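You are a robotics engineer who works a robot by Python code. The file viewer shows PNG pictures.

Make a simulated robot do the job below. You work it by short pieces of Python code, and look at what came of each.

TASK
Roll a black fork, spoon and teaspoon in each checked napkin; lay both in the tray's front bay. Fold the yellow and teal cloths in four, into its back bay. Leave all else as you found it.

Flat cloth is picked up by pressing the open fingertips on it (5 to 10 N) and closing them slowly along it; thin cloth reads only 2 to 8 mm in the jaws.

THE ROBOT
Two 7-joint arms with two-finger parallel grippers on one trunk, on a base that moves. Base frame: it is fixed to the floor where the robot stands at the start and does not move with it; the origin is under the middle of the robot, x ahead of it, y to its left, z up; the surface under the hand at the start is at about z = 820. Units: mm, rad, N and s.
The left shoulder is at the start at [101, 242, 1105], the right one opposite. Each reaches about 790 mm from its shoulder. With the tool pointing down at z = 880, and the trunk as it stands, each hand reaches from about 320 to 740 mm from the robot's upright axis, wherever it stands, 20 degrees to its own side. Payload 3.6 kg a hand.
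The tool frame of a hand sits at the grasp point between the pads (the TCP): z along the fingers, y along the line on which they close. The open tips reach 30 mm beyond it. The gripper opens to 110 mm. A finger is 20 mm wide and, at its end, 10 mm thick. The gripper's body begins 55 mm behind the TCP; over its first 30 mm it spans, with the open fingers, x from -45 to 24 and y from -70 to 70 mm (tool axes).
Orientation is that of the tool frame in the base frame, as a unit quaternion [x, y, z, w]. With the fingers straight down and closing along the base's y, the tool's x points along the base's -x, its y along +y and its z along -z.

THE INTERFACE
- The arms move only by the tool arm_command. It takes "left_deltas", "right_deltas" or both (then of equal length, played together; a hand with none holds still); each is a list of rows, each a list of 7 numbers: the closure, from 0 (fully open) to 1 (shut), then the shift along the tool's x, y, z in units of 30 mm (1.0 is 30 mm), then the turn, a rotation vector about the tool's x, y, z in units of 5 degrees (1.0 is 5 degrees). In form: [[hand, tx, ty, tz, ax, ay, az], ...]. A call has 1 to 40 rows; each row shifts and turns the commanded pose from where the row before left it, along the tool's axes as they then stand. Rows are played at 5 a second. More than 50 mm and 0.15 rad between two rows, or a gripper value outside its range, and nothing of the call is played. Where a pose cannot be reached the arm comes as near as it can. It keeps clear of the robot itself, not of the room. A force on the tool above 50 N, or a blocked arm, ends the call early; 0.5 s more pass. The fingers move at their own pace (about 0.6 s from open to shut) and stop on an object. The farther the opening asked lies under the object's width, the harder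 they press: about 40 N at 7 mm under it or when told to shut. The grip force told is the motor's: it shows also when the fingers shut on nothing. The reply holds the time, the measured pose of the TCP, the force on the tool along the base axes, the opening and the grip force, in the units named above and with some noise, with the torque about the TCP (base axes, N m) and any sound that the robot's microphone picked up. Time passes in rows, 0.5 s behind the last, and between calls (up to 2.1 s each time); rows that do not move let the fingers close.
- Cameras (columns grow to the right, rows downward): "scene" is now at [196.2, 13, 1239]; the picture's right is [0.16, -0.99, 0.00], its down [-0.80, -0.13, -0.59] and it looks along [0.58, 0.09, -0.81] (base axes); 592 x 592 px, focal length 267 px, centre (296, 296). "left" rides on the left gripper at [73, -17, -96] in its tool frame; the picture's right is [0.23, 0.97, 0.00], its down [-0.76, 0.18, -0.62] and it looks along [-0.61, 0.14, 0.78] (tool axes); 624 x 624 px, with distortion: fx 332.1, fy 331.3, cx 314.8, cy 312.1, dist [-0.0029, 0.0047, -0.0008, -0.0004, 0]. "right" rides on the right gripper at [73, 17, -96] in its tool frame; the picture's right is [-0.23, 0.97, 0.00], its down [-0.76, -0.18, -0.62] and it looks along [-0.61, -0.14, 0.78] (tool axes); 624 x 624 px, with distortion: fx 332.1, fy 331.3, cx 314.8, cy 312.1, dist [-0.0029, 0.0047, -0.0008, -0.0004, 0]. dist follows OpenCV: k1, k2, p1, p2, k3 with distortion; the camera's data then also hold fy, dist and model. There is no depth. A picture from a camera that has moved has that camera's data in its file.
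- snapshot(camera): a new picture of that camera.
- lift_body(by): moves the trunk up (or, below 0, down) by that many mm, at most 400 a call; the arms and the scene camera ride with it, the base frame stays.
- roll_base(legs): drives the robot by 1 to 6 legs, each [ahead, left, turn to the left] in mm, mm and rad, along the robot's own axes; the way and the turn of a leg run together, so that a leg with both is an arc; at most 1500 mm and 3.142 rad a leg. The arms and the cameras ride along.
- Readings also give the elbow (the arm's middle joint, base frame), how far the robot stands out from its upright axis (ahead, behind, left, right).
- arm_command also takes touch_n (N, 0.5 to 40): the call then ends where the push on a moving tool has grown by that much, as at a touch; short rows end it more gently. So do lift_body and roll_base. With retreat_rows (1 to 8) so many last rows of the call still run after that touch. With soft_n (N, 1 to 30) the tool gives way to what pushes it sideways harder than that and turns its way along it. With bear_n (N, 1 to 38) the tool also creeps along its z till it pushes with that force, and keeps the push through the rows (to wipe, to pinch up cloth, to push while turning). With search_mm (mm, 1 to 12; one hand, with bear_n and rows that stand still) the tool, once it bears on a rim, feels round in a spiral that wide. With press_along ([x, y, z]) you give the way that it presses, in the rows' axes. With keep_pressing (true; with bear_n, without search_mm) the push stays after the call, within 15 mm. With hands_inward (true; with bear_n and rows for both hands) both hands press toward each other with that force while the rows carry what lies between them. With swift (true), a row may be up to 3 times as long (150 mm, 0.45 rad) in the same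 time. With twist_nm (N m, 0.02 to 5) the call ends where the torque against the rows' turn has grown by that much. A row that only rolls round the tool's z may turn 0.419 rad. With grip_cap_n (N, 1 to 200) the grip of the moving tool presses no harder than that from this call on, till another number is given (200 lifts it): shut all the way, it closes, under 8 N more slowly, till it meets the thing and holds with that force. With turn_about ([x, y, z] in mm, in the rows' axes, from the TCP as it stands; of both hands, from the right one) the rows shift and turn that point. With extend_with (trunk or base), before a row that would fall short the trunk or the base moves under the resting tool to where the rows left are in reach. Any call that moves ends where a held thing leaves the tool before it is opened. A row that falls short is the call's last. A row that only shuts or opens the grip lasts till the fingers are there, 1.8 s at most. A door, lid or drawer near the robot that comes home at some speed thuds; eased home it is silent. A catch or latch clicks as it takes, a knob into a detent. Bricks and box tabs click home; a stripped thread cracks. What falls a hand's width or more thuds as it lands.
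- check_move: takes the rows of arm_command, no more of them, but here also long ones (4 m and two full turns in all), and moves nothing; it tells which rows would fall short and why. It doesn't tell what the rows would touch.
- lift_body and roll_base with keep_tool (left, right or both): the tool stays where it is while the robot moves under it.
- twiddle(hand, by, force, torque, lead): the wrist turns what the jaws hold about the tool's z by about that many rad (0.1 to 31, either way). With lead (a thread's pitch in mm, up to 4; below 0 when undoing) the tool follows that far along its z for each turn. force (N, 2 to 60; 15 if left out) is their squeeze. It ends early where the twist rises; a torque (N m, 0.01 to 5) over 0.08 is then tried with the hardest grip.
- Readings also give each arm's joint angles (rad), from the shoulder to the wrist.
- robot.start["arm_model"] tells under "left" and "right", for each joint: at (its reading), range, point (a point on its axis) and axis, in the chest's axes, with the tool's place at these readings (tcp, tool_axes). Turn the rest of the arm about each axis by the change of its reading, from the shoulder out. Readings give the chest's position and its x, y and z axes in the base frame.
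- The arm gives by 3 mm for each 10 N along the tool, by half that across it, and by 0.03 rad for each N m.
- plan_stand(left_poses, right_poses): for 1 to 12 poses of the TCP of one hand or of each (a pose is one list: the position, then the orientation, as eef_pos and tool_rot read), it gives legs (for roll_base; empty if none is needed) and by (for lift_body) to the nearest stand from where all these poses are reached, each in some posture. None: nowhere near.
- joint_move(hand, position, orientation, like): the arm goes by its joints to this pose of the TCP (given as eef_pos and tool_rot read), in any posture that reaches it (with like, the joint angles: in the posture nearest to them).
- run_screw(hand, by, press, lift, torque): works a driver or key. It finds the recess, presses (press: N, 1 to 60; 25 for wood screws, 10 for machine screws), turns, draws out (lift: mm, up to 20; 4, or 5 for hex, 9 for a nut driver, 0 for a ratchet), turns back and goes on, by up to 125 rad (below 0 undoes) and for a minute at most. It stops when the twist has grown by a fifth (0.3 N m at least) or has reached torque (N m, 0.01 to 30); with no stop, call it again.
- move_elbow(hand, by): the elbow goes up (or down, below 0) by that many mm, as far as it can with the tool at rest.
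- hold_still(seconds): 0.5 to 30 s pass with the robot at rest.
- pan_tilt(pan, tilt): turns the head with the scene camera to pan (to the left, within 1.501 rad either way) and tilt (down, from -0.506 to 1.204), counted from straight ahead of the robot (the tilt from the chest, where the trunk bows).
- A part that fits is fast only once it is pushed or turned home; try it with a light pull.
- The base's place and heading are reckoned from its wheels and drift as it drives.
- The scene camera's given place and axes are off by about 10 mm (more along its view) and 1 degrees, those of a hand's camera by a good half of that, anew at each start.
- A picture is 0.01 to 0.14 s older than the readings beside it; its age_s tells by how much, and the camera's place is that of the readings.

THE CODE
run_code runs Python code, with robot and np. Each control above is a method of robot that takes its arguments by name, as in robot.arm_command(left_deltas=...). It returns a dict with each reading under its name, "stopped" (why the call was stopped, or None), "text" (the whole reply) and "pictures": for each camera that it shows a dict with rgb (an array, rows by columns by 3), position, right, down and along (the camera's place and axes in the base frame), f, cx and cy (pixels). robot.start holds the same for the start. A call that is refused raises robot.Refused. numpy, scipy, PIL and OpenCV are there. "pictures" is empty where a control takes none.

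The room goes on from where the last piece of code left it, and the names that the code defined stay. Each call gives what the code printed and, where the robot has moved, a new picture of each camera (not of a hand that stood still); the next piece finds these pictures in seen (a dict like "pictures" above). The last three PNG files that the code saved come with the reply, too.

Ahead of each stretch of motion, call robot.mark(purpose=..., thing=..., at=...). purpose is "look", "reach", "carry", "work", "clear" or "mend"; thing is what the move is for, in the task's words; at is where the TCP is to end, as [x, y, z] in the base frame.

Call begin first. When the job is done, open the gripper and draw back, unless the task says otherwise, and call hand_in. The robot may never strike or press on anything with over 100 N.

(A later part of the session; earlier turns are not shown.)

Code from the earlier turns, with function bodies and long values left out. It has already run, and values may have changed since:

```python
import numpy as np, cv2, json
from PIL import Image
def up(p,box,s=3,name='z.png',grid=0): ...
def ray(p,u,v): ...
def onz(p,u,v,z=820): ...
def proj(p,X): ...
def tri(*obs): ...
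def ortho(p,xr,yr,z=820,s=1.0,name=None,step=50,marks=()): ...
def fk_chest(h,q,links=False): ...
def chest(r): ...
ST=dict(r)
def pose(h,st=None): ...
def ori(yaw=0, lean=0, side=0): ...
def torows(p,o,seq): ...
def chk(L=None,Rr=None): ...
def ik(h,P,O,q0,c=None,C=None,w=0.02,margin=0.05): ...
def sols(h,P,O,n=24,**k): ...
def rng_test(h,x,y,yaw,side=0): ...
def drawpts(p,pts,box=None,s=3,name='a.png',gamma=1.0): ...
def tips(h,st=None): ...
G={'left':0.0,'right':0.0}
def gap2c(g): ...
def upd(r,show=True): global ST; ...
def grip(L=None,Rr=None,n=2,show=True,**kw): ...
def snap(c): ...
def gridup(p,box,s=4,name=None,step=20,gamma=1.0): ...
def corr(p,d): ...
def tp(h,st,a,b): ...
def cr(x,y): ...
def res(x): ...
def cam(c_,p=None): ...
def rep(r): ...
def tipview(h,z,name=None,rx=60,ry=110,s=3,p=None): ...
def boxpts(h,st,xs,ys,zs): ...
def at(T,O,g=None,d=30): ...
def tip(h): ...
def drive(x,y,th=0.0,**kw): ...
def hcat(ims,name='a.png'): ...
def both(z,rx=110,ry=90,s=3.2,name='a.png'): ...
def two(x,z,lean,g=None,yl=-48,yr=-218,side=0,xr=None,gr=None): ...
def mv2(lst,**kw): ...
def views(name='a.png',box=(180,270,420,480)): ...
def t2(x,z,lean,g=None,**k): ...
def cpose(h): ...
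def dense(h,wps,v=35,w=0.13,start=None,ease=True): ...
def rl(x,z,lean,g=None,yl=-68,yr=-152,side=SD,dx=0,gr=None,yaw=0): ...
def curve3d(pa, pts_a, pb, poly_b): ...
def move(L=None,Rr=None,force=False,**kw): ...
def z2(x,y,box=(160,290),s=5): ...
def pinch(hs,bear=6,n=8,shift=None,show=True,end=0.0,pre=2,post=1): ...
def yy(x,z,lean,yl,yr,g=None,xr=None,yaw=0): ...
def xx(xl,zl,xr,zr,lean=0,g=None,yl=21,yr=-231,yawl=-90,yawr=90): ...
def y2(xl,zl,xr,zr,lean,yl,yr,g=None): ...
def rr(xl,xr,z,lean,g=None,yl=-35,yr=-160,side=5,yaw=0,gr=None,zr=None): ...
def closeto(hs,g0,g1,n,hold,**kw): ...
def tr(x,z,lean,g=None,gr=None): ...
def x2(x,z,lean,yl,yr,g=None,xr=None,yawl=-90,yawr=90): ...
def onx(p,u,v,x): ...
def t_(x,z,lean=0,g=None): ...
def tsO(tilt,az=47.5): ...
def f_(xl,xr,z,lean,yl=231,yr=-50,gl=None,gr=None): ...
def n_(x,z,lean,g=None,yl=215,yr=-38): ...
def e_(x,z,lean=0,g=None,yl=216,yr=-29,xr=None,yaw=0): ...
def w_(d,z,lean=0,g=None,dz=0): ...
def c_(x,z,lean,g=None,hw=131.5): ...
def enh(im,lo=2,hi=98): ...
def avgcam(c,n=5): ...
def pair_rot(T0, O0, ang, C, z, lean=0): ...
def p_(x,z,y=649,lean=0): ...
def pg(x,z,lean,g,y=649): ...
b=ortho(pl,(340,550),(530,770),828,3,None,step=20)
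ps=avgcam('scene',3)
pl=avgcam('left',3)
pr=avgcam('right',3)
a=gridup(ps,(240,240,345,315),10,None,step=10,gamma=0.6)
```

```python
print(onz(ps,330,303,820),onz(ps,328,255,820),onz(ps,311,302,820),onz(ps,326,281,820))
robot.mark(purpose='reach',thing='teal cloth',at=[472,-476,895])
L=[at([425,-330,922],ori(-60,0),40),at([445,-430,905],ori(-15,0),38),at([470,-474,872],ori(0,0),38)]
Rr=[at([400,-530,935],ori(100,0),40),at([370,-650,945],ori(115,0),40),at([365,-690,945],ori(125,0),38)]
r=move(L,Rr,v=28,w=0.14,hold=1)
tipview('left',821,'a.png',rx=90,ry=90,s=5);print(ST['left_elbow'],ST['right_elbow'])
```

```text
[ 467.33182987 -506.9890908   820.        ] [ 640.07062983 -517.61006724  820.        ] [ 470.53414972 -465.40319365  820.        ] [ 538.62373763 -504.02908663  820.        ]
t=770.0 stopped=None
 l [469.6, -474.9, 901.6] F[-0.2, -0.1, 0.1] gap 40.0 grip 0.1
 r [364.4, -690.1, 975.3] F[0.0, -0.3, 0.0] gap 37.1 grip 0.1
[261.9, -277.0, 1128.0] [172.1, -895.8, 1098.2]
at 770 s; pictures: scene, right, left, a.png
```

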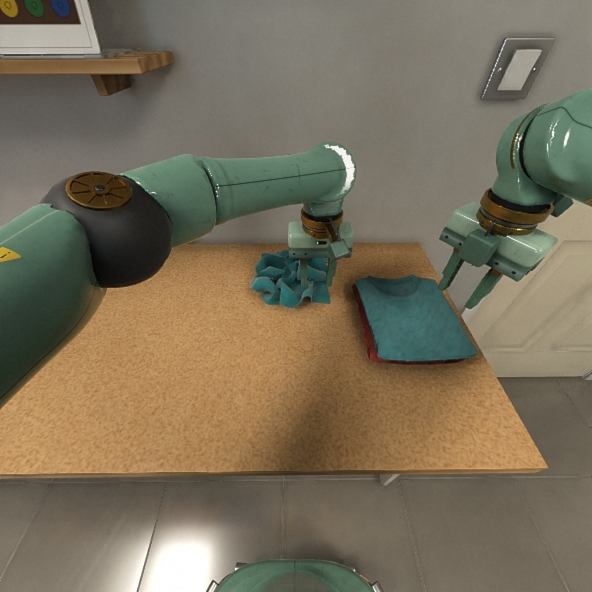

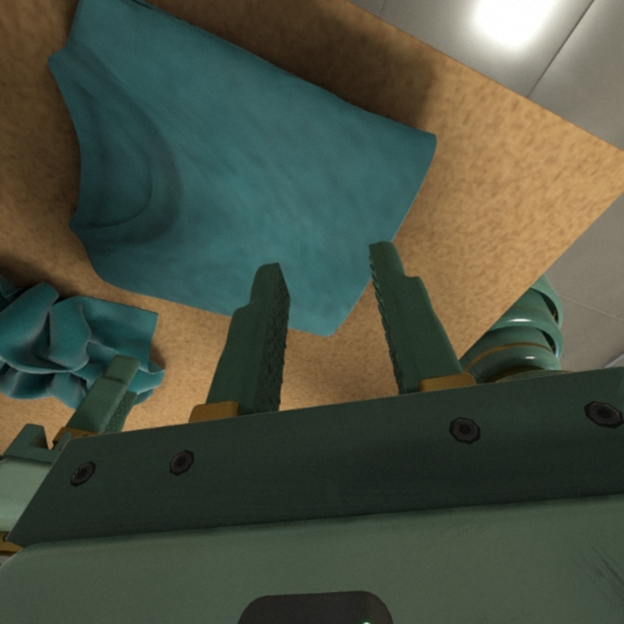

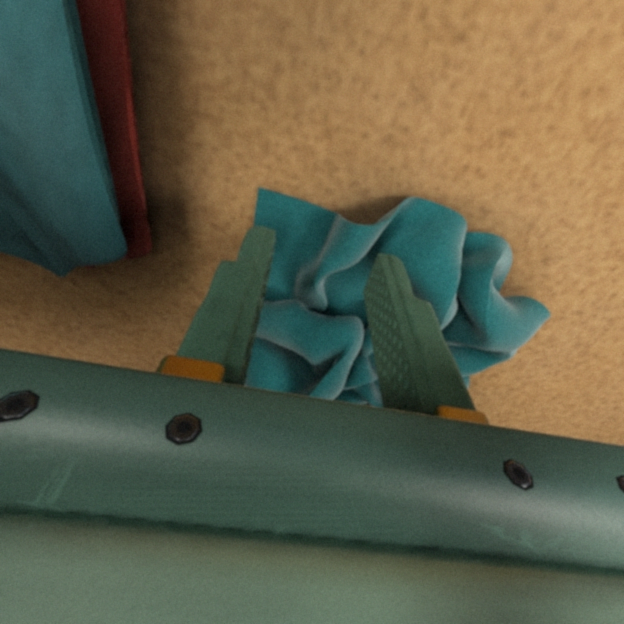

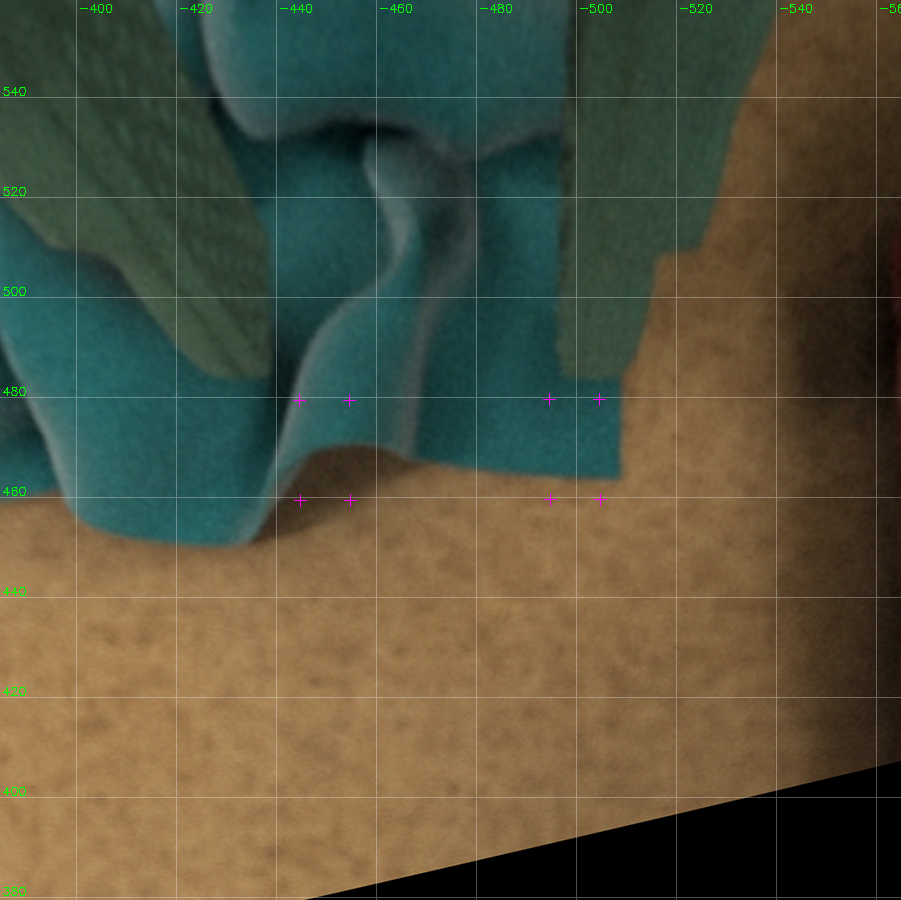

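```python
move([at([477,-486,846],ori(0,0),33),at([477,-486.5,824],ori(0,0),33)],v=14,hold=1,show=False,grip_cap_n=25)
robot.mark(purpose='work',thing='teal cloth',at=[240,-340,868])
pinch(['left'],7,8,[0,3,0],pre=3,post=3)
if ST['left_finger_gap']>1.2:
    move([at([465,-484,836],ori(0,0)),at([380,-478,842],ori(-4,0)),at([290,-430,840],ori(-16,0)),at([240,-345,836],ori(-28,0))],v=22,hold=1)
ps=cam('scene');up(ps,(170,220,430,420),4.5,'c.png')
```

```text
t=775.2 stopped=None
 l [477.5, -481.8, 848.8] F[0.2, 1.6, 6.0] gap 0.0 grip 28.6
 r [363.7, -690.5, 975.6] F[-0.1, -0.4, 0.0] gap 37.1 grip 0.0
at 775 s; pictures: scene, left, c.png
```

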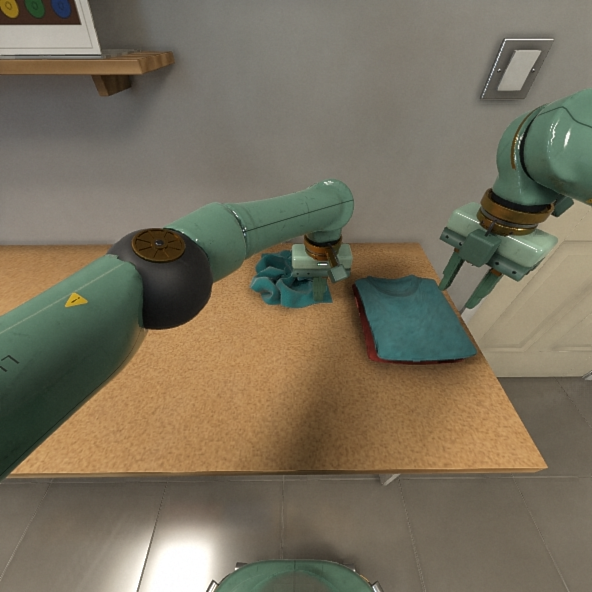

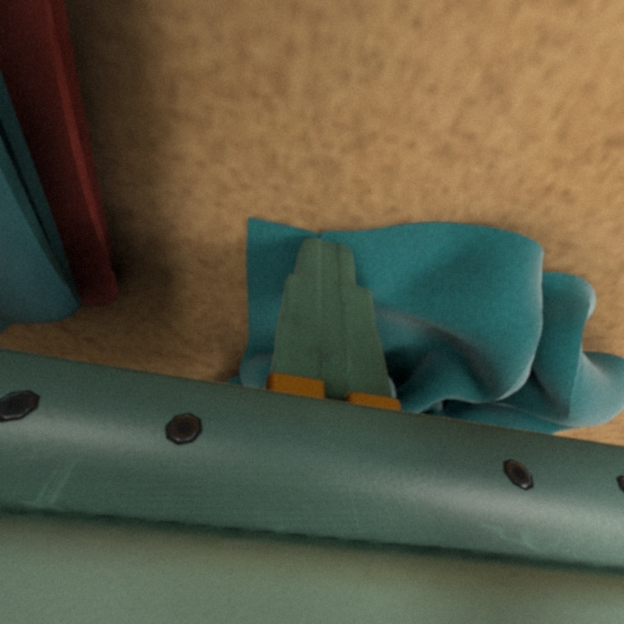

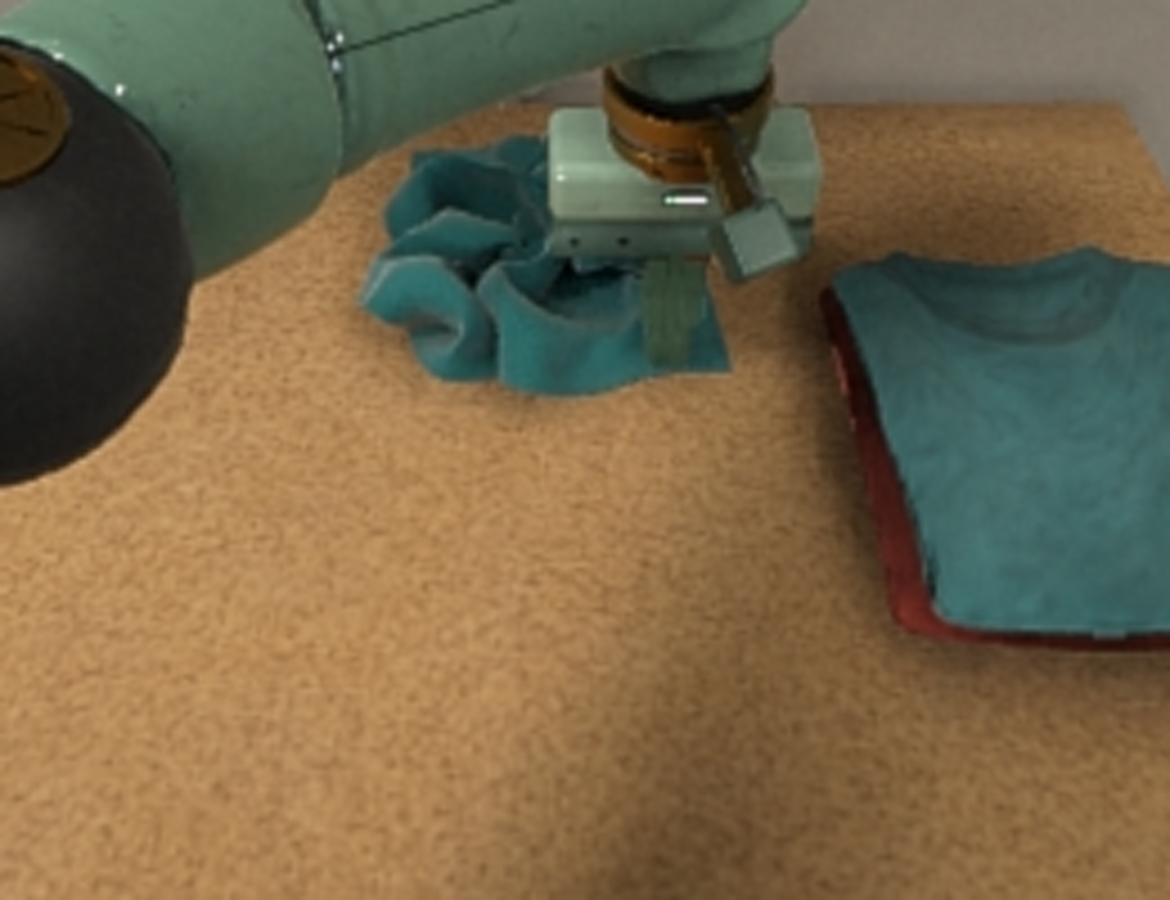

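```python
robot.mark(purpose='mend',thing='teal cloth',at=[477,-484,850])
move([at([477,-482,832],ori(0,0),4),at([476,-483,842],ori(0,0),46)],v=10,hold=3,show=False)
tipview('left',821,'a.png',rx=80,ry=80,s=5)
```

```text
at 777 s; pictures: scene, left, a.png
```

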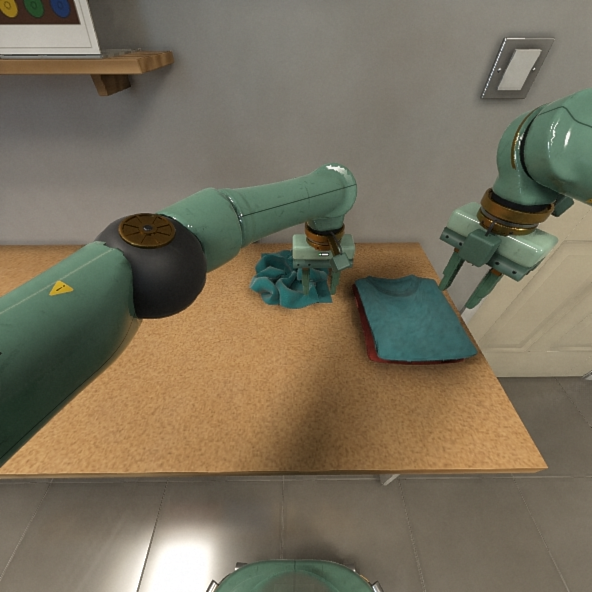

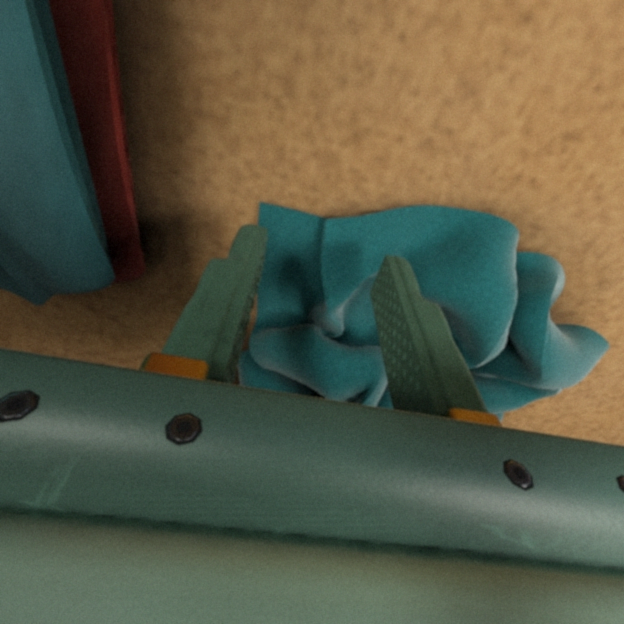

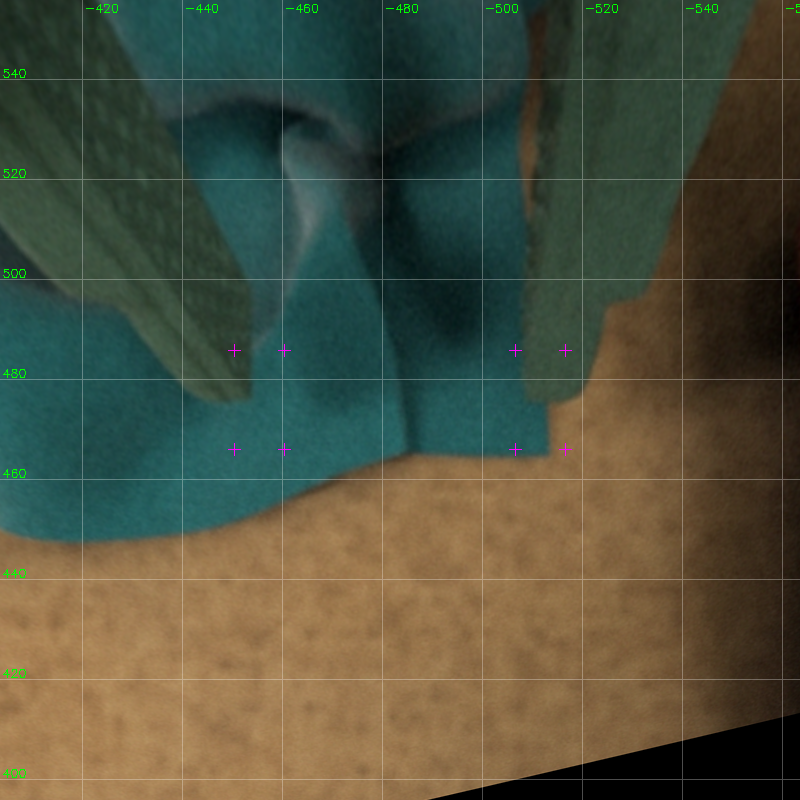

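```python
print(tip('left'),tip('right'),G)
```

```text
[ 475.96000408 -483.45999898  841.40101998] [ 364.09371146 -690.74433648  945.40023993] {'left': np.float64(0.5818181818181818), 'right': np.float64(0.6545454545454545)}
at 777 s; pictures: none, as the robot has not moved
```

```python
ps=avgcam('scene',3)
ortho(ps,(180,720),(-760,-120),820,1.6,'a.png')
tipview('left',822,'b.png',rx=110,ry=130,s=3)
Image.fromarray(cam('left')['rgb']).save('c.png')
```

```text
at 777 s; pictures: a.png, b.png, c.png
```

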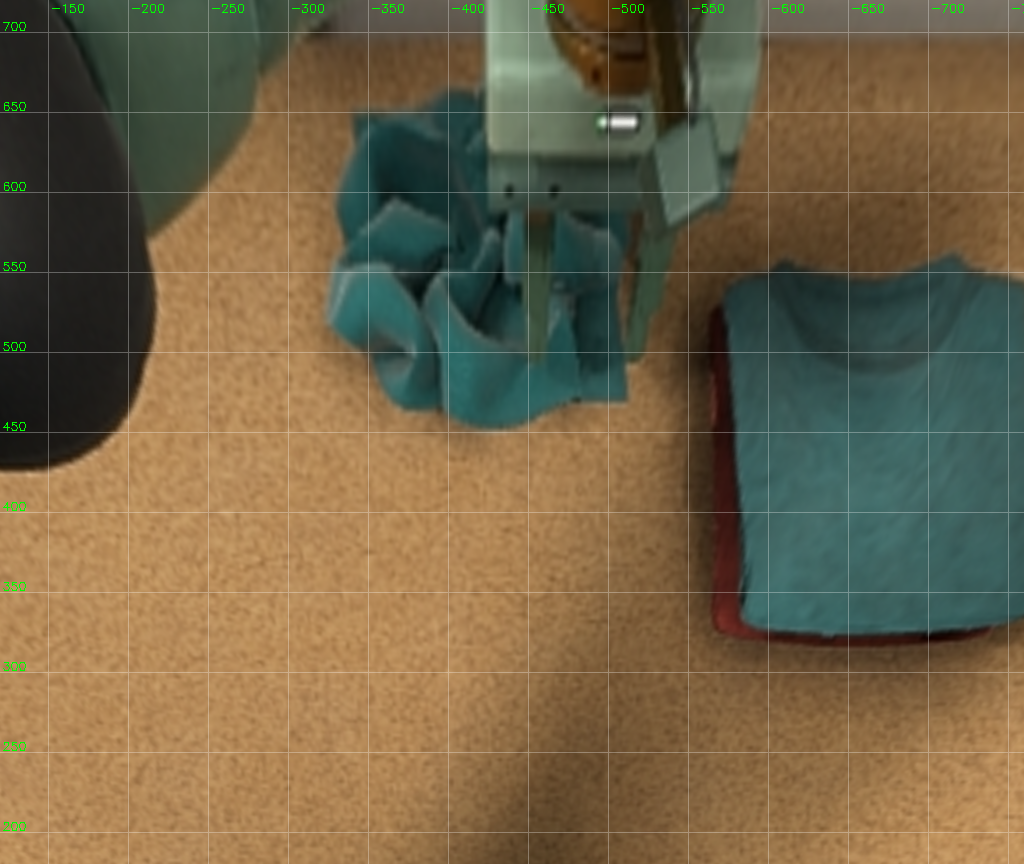

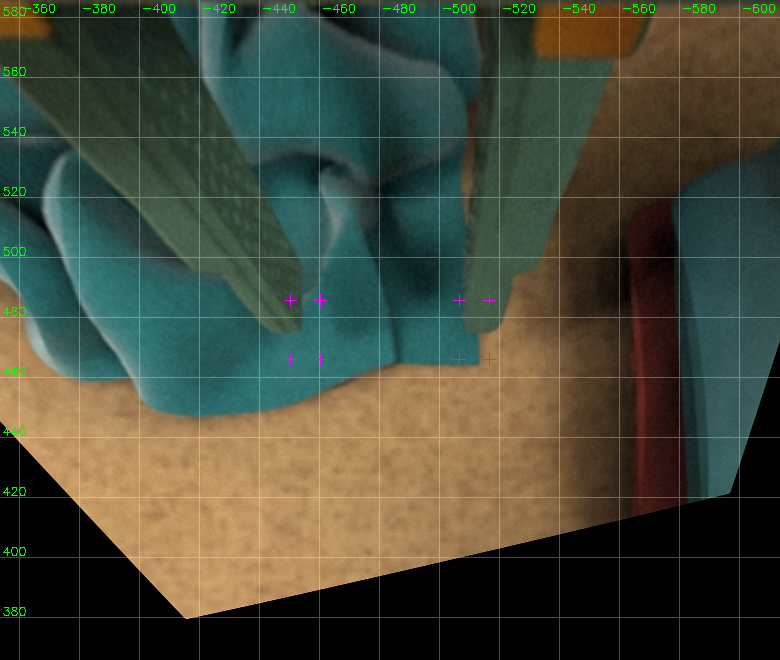

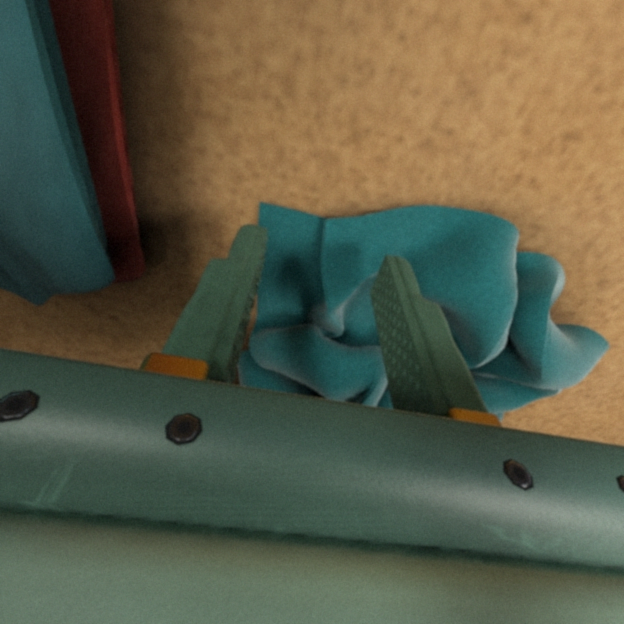

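```python
robot.mark(purpose='reach',thing='teal cloth',at=[476,-484,854])
r=move(L=[at([476,-483.5,824],ori(0),46)],v=12)
r=pinch(['left'],8,9,[0,6,0],pre=3,post=3)
print(tip('left'))
tipview('left',822,'b.png',rx=110,ry=130,s=3)
```

```text
t=777.4 stopped=None
 l [476.1, -483.9, 853.9] F[-0.1, -0.1, 0.1] gap 46.1 grip 0.0
 r [364.2, -690.8, 975.4] F[0.1, -0.5, -0.2] gap 37.1 grip 0.1
t=780.9 stopped=None
 l [475.5, -479.2, 847.7] F[1.8, -3.6, 7.6] gap 3.5 grip 24.8
 r [364.1, -691.2, 975.1] F[0.0, -0.5, 0.1] gap 37.1 grip 0.0
[ 475.73993568 -479.26023892  817.70101998]
at 781 s; pictures: scene, left, b.png
```

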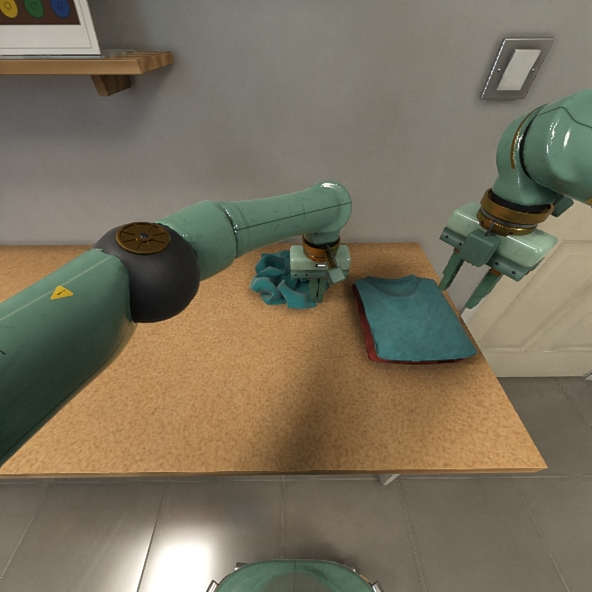

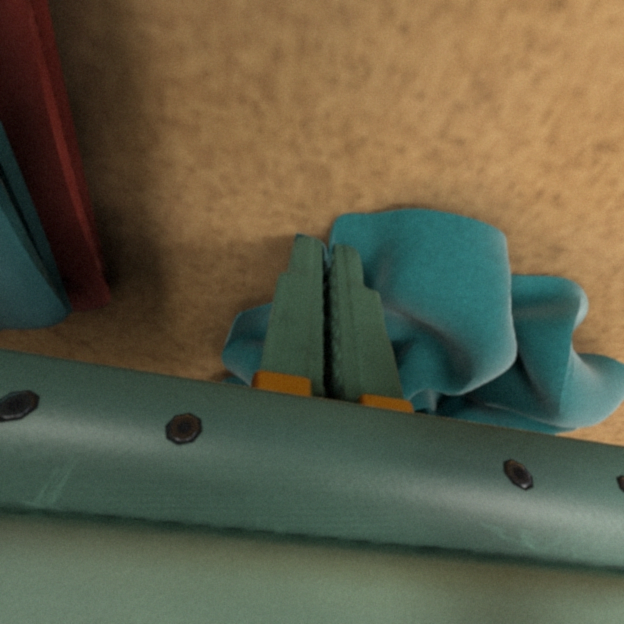

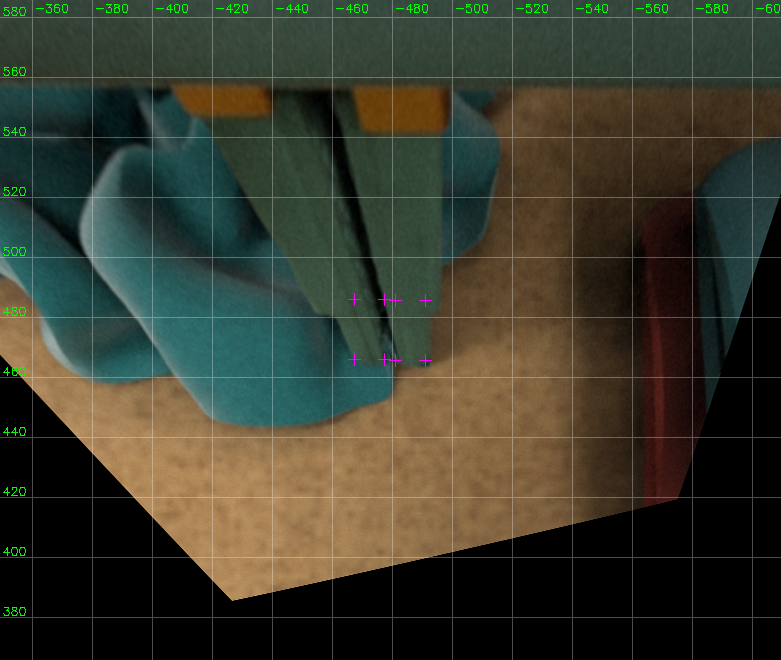

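```python
robot.mark(purpose='work',thing='teal cloth',at=[240,-345,866])
r=move(L=[at([465,-481,836],ori(0)),at([380,-476,842],ori(-5)),at([290,-430,840],ori(-18)),at([240,-345,836],ori(-28))],v=22)
ps=avgcam('scene',3)
ortho(ps,(140,720),(-700,-100),820,1.6,'a.png')
```

```text
t=784.5 stopped=None
 l [240.8, -343.5, 866.8] F[-0.3, -0.4, -0.1] gap 3.5 grip 24.7
 r [364.5, -690.9, 975.0] F[0.1, -0.5, -0.1] gap 37.1 grip 0.1
at 784 s; pictures: scene, left, a.png
```

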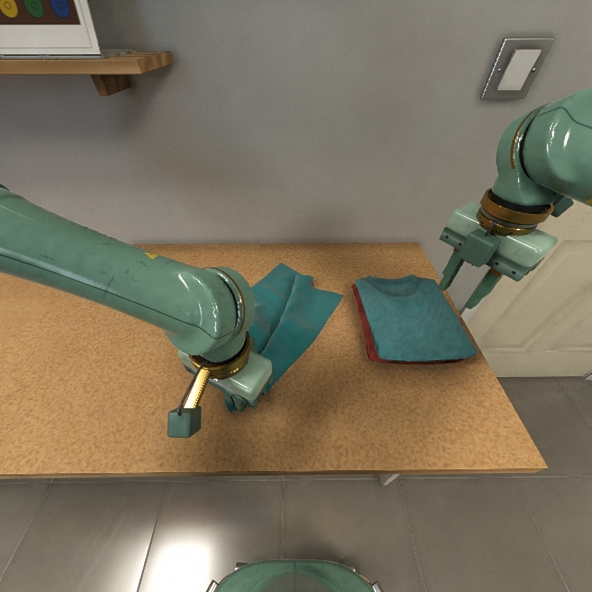

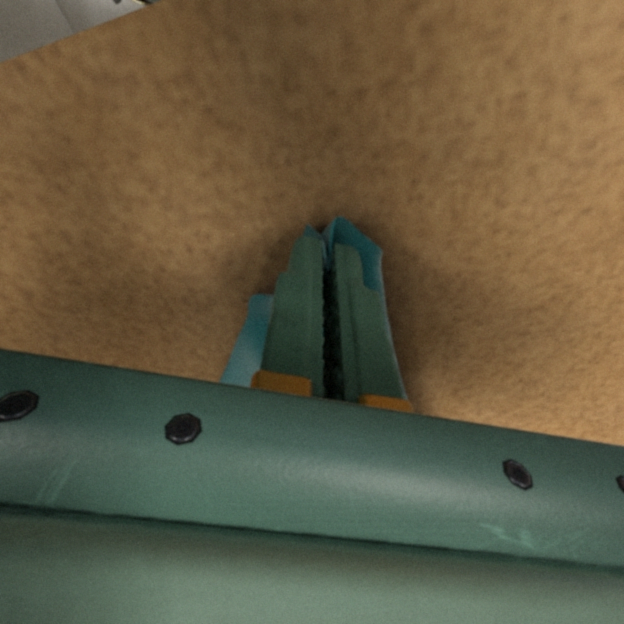

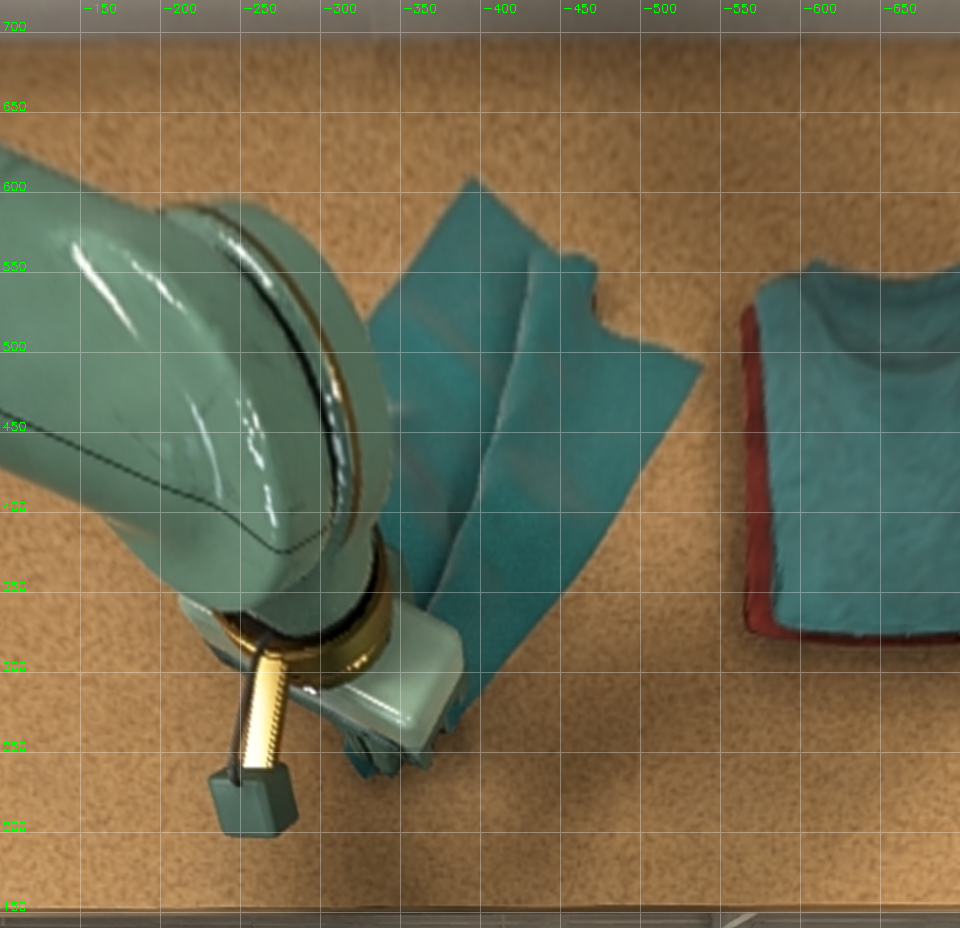

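```python
robot.mark(purpose='reach',thing='teal cloth',at=[491,-508,876])
r=move(Rr=[at([450,-570,915],ori(141),42),at([486,-515,872],ori(148),44),at([490,-508,846],ori(149),44)],v=28)
tipview('right',821,'b.png',rx=100,ry=110,s=4)
```

```text
t=787.0 stopped=None
 l [240.9, -343.5, 866.9] F[-0.1, -0.2, -0.2] gap 3.5 grip 25.2
 r [488.7, -507.2, 875.7] F[0.0, -0.5, 0.2] gap 42.9 grip 0.0
at 787 s; pictures: scene, right, b.png
```

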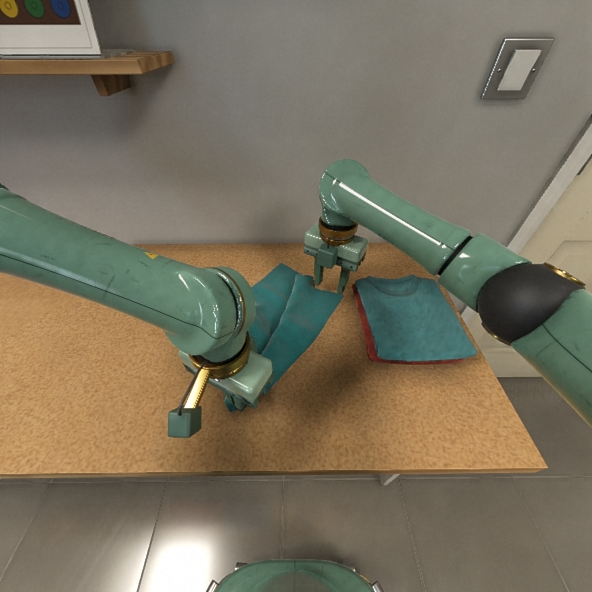

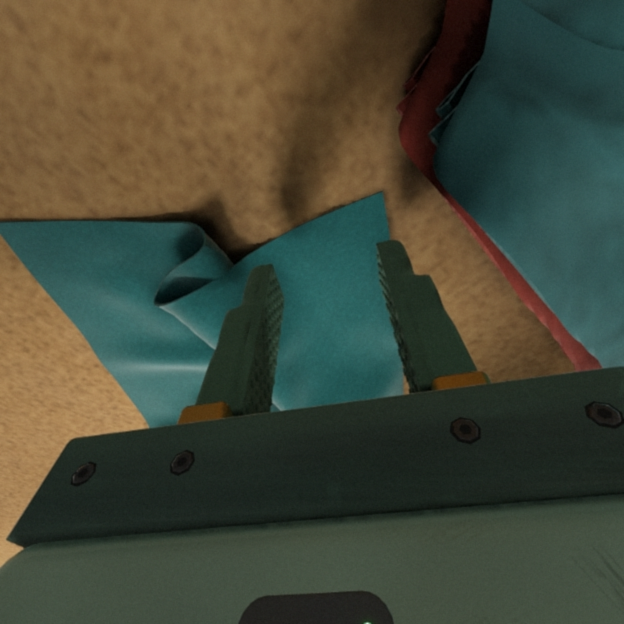

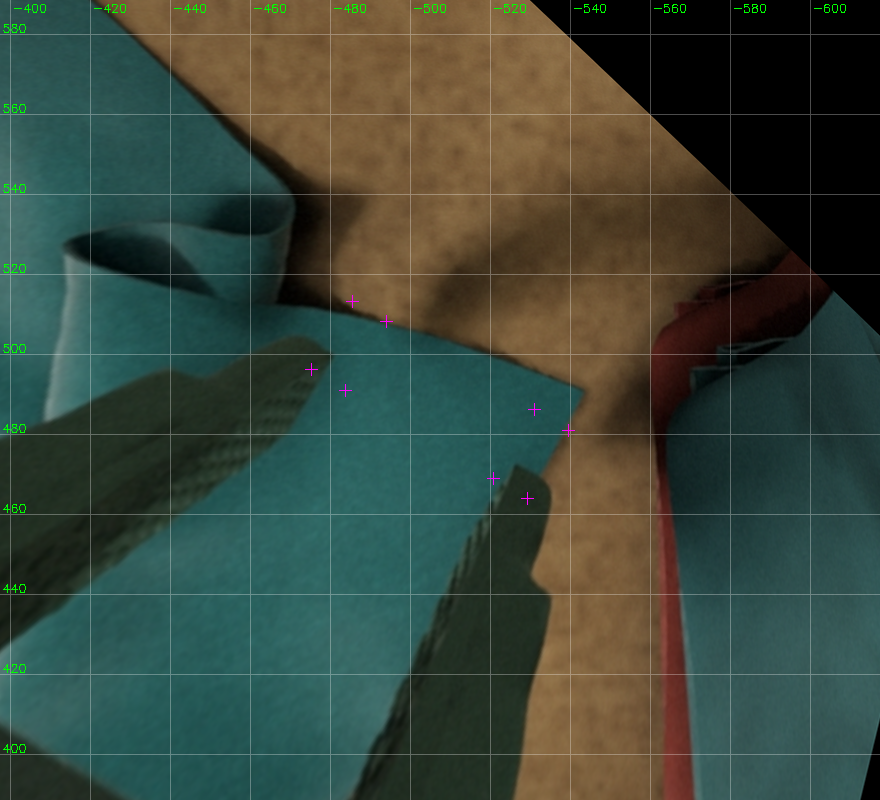

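```python
robot.mark(purpose='reach',thing='teal cloth',at=[489,-510,854])
r=move(Rr=[at([489.5,-510,824],ori(154),44)],v=12)
r=pinch(['right'],8,9,[2.6,5.4,0],pre=3,post=3)
print(tip('right'))
tipview('right',821,'b.png',rx=100,ry=110,s=4)
```

```text
t=787.8 stopped=None
 l [240.9, -343.7, 866.8] F[-0.6, -0.3, -0.1] gap 3.5 grip 25.0
 r [489.6, -510.7, 854.0] F[-0.1, -0.5, 0.0] gap 42.9 grip 0.0
t=792.8 stopped=None
 l [239.7, -343.7, 866.9] F[0.0, -0.2, 0.1] gap 3.5 grip 24.9
 r [492.2, -506.1, 849.6] F[-0.2, -4.5, 8.0] gap 2.6 grip 24.7
[ 492.37551439 -506.13996328  819.60054004]
at 793 s; pictures: scene, right, b.png
```

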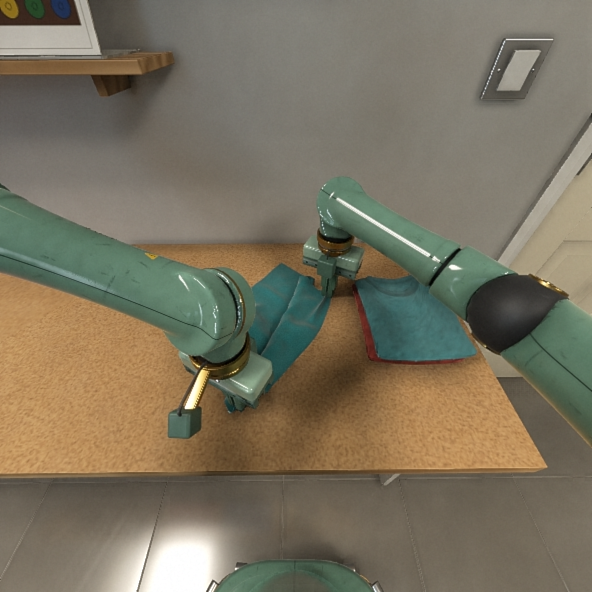

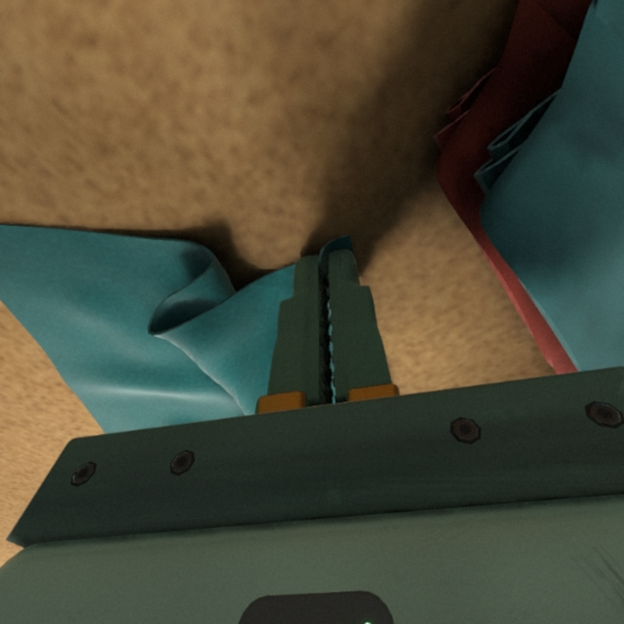

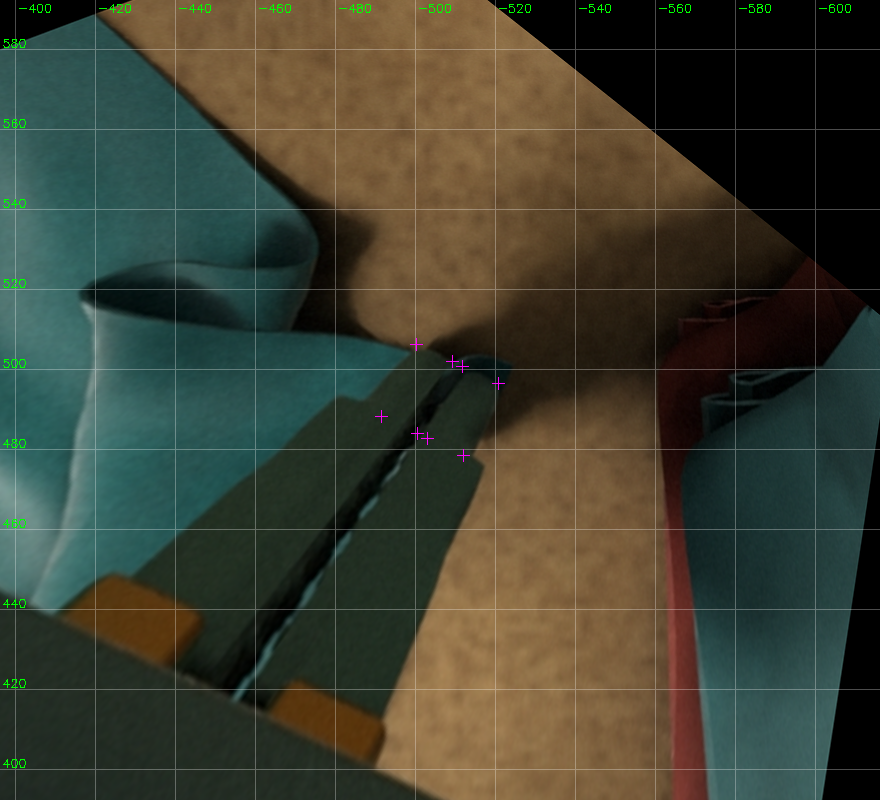

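```python
def pr(M,ang,d,z,lean,zr=None):
    u=np.array([np.cos(np.radians(ang)),np.sin(np.radians(ang)),0]);M=np.array([M[0],M[1],0.])
    return at(M-u*d/2+[0,0,z],ori(ang,lean)),at(M+u*d/2+[0,0,z if zr is None else zr],ori(ang+180,lean))
W=[pr((364,-423),-33,294,860,0),pr((350,-405),-50,288,950,4),pr((320,-380),-75,286,1070,13),pr((290,-362),-90,286,1170,20)]
mv2(W,dry=True)
robot.mark(purpose='work',thing='teal cloth',at=[280,-219,1198])
r=mv2(W,v=26)
print(tip('left'),tip('right'))
```

```text
14 rows: every row is in reach
t=797.3 stopped=None
 l [280.8, -217.0, 1197.4] F[-0.5, -0.1, -0.4] gap 3.5 grip 25.2
 r [280.1, -505.1, 1197.1] F[1.0, -0.6, -0.1] gap 2.6 grip 24.6
[ 291.03608381 -217.04912831 1169.20035152] [ 290.21816826 -505.10726358 1168.85778659]
at 797 s; pictures: scene, right, left
```

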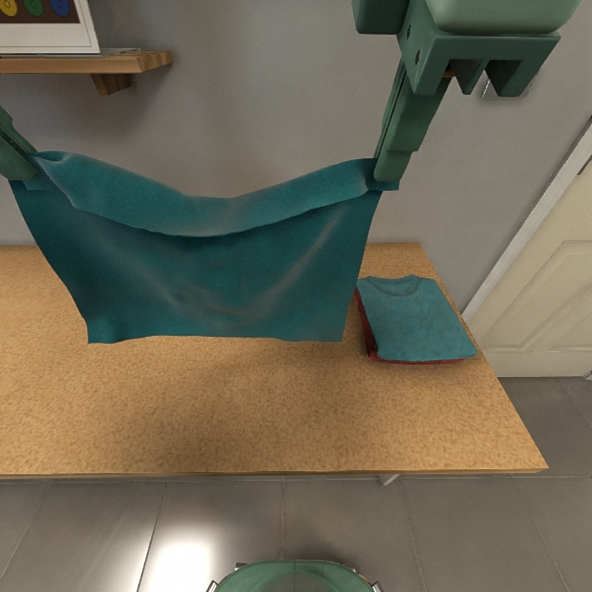

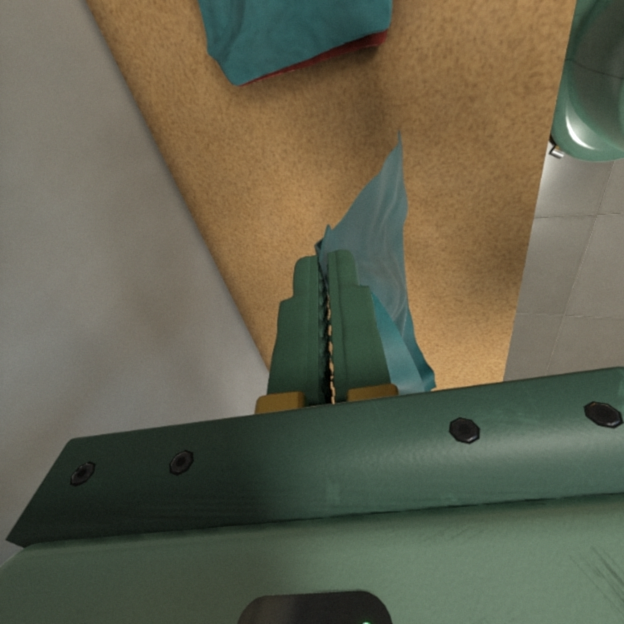

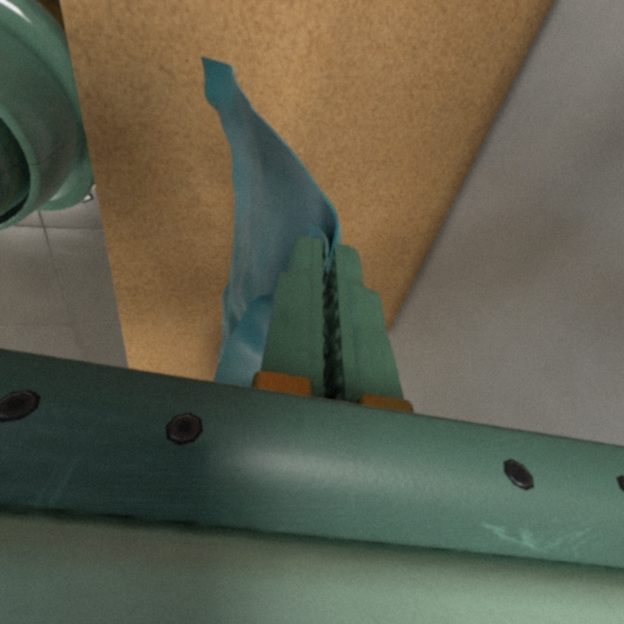

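```python
ps=avgcam('scene',3)
for uv in [(88,343),(340,342),(200,197),(200,236),(398,187),(10,182)]: print(uv,onx(ps,*uv,292))
pl=cam('left');pr_=cam('right')
print(tri((ps,88,343),(pl,202,58)),tri((ps,340,342),(pr_,400,133)))
gridup(ps,(0,100,420,380),2.4,'a.png')
```

```text
(88, 343) [ 292.  -131.4  926.1]
(340, 342) [ 292.  -496.2  925.9]
(200, 197) [ 292.  -350.2 1144.7]
(200, 236) [ 292.  -340.  1105.6]
(398, 187) [ 292.  -518.7 1152.8]
(10, 182) [ 292.  -196.9 1158.2]
(array([ 261.5, -174.2,  971.8]), [0.9, 0.9]) (array([ 300.2, -497.9,  914.6]), [0.6, 0.6])
at 799 s; pictures: a.png
```

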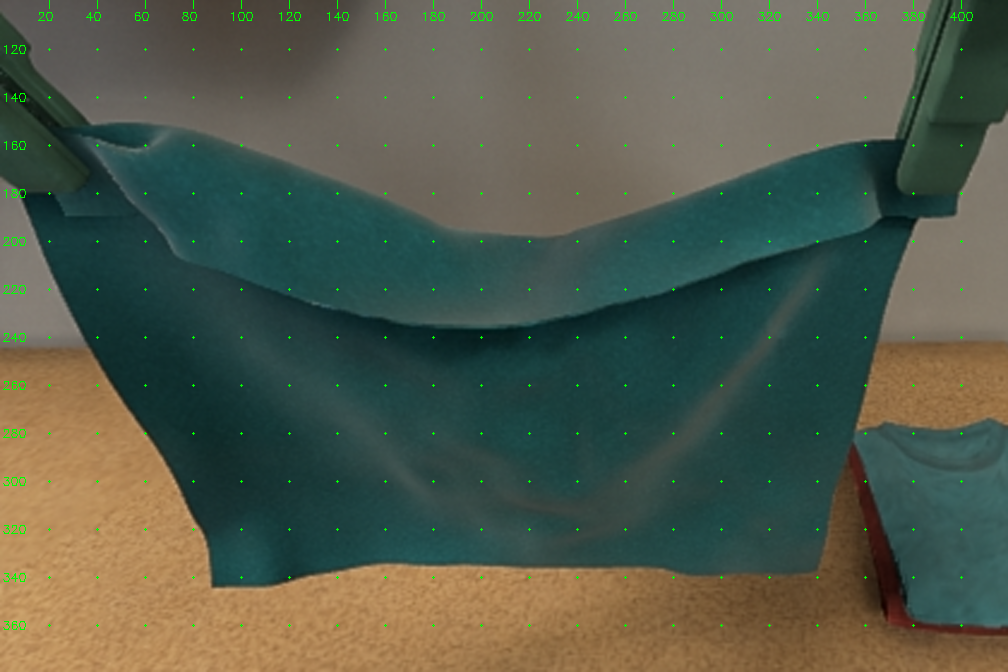

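```python
ps=avgcam('scene',8);pl=avgcam('left',4)
a=drawpts(ps,[],(0,120,110,230),7,None,0.6);b=drawpts(pl,[],(180,40,400,400),770/360,None,0.7)
hcat([a,b],'a.png')
print(tri((ps,88,343),(pl,202,58)))
for uv in [(25,188),(58,189),(72,206),(30,153)]: print(uv,onx(ps,*uv,285))
```

```text
(array([ 261.5, -174.2,  971.8]), [0.9, 0.9])
(25, 188) [ 285.  -212.7 1156.2]
(58, 189) [ 285.  -238.9 1155.2]
(72, 206) [ 285.  -241.4 1140.5]
(30, 153) [ 285.  -235.5 1182.4]
at 799 s; pictures: a.png
```

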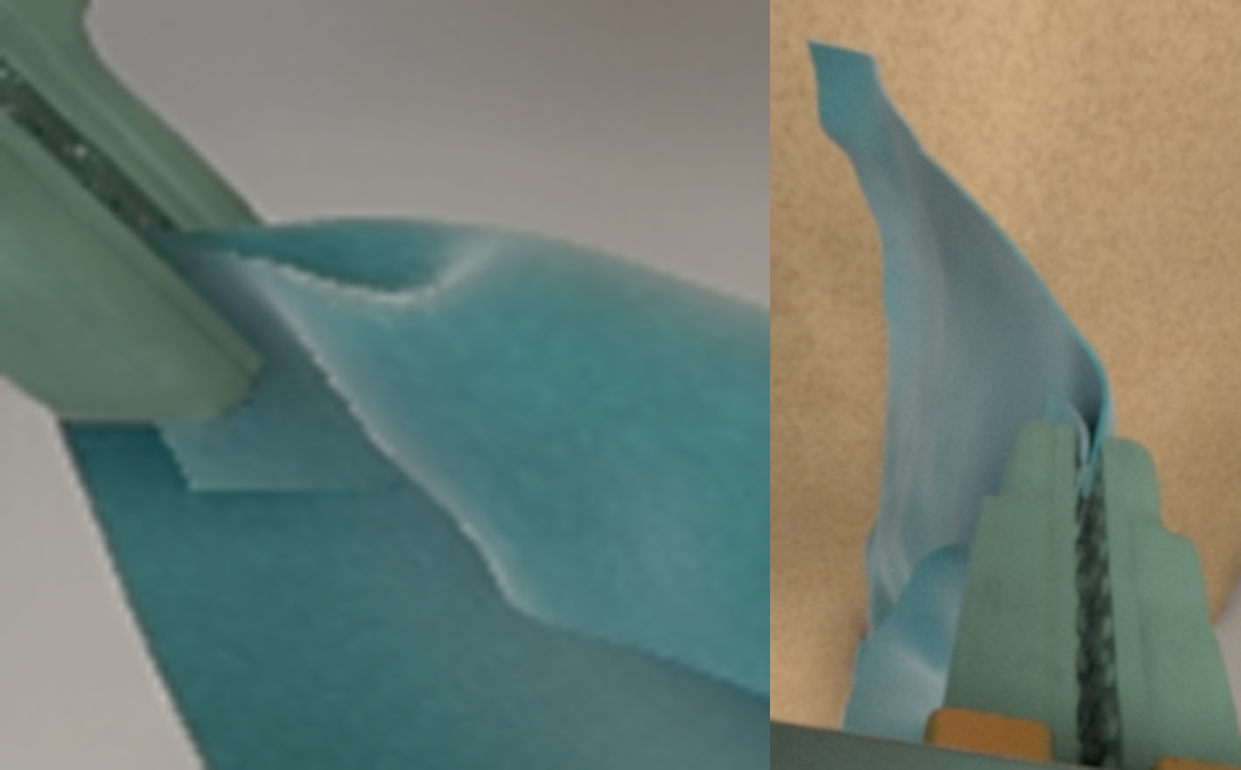

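```python
def b_(xr,zr,xl,zl,lean,g=None): return at([xl,-186,zl],ori(-90,lean),g),at([xr,-486,zr],ori(90,lean),g)
WB=[b_(420,1145,420,1110,24),b_(520,1105,520,1056,26),b_(530,1078,530,1028,24),b_(500,1040,500,990,20),b_(435,975,435,925,12),b_(355,897,362,856,5),b_(296,850,328,836,1),b_(268,830,316,829,0),b_(274,823.5,322,823.5,0)]
mv2(WB,dry=True)
# the two pinch poses afterwards
move(L=[at([300,-300,900],ori(-50)),at([234,-470,860],ori(0)),at([234,-470,819],ori(0))],Rr=[at([400,-520,920],ori(130,5)),at([512,-470,860],ori(176,10)),at([512,-470,819],ori(180,10))],dry=True)
```

```text
22 rows: every row is in reach
19 rows: every row is in reach
at 799 s; pictures: scene
```

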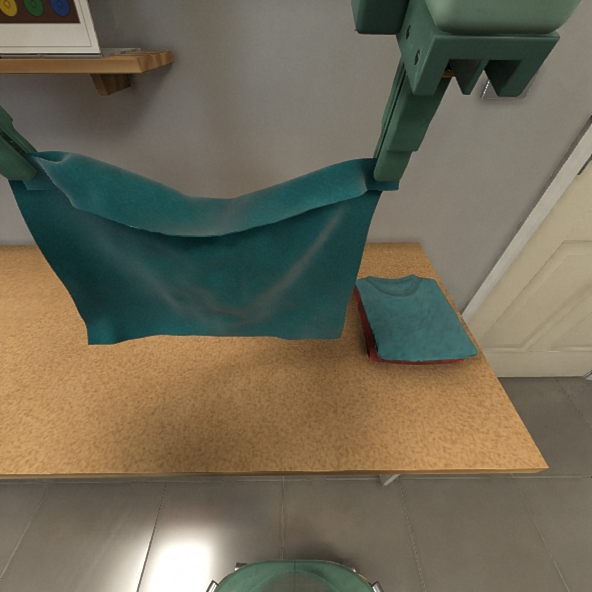

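```python
WB=[b_(415,1140,410,1105,24),b_(508,1100,503,1052,26),b_(522,1074,518,1024,24),b_(496,1038,494,988,20),b_(432,974,432,924,12),b_(353,897,360,856,5),b_(294,850,326,836,1),b_(266,830,314,829,0),b_(272,823.5,320,823.5,0)]
robot.mark(purpose='mend',thing='teal cloth',at=[272,-486,853])
r=mv2(WB,v=24)
ps=avgcam('scene',3)
ortho(ps,(140,620),(-640,-60),820,1.7,'a.png')
```

```text
t=805.9 stopped=None
 l [320.1, -187.4, 853.6] F[-0.1, -0.6, 0.8] gap 3.5 grip 24.9
 r [274.2, -484.4, 853.5] F[-0.1, -0.5, 0.1] gap 2.6 grip 24.0
at 806 s; pictures: scene, right, left, a.png
```

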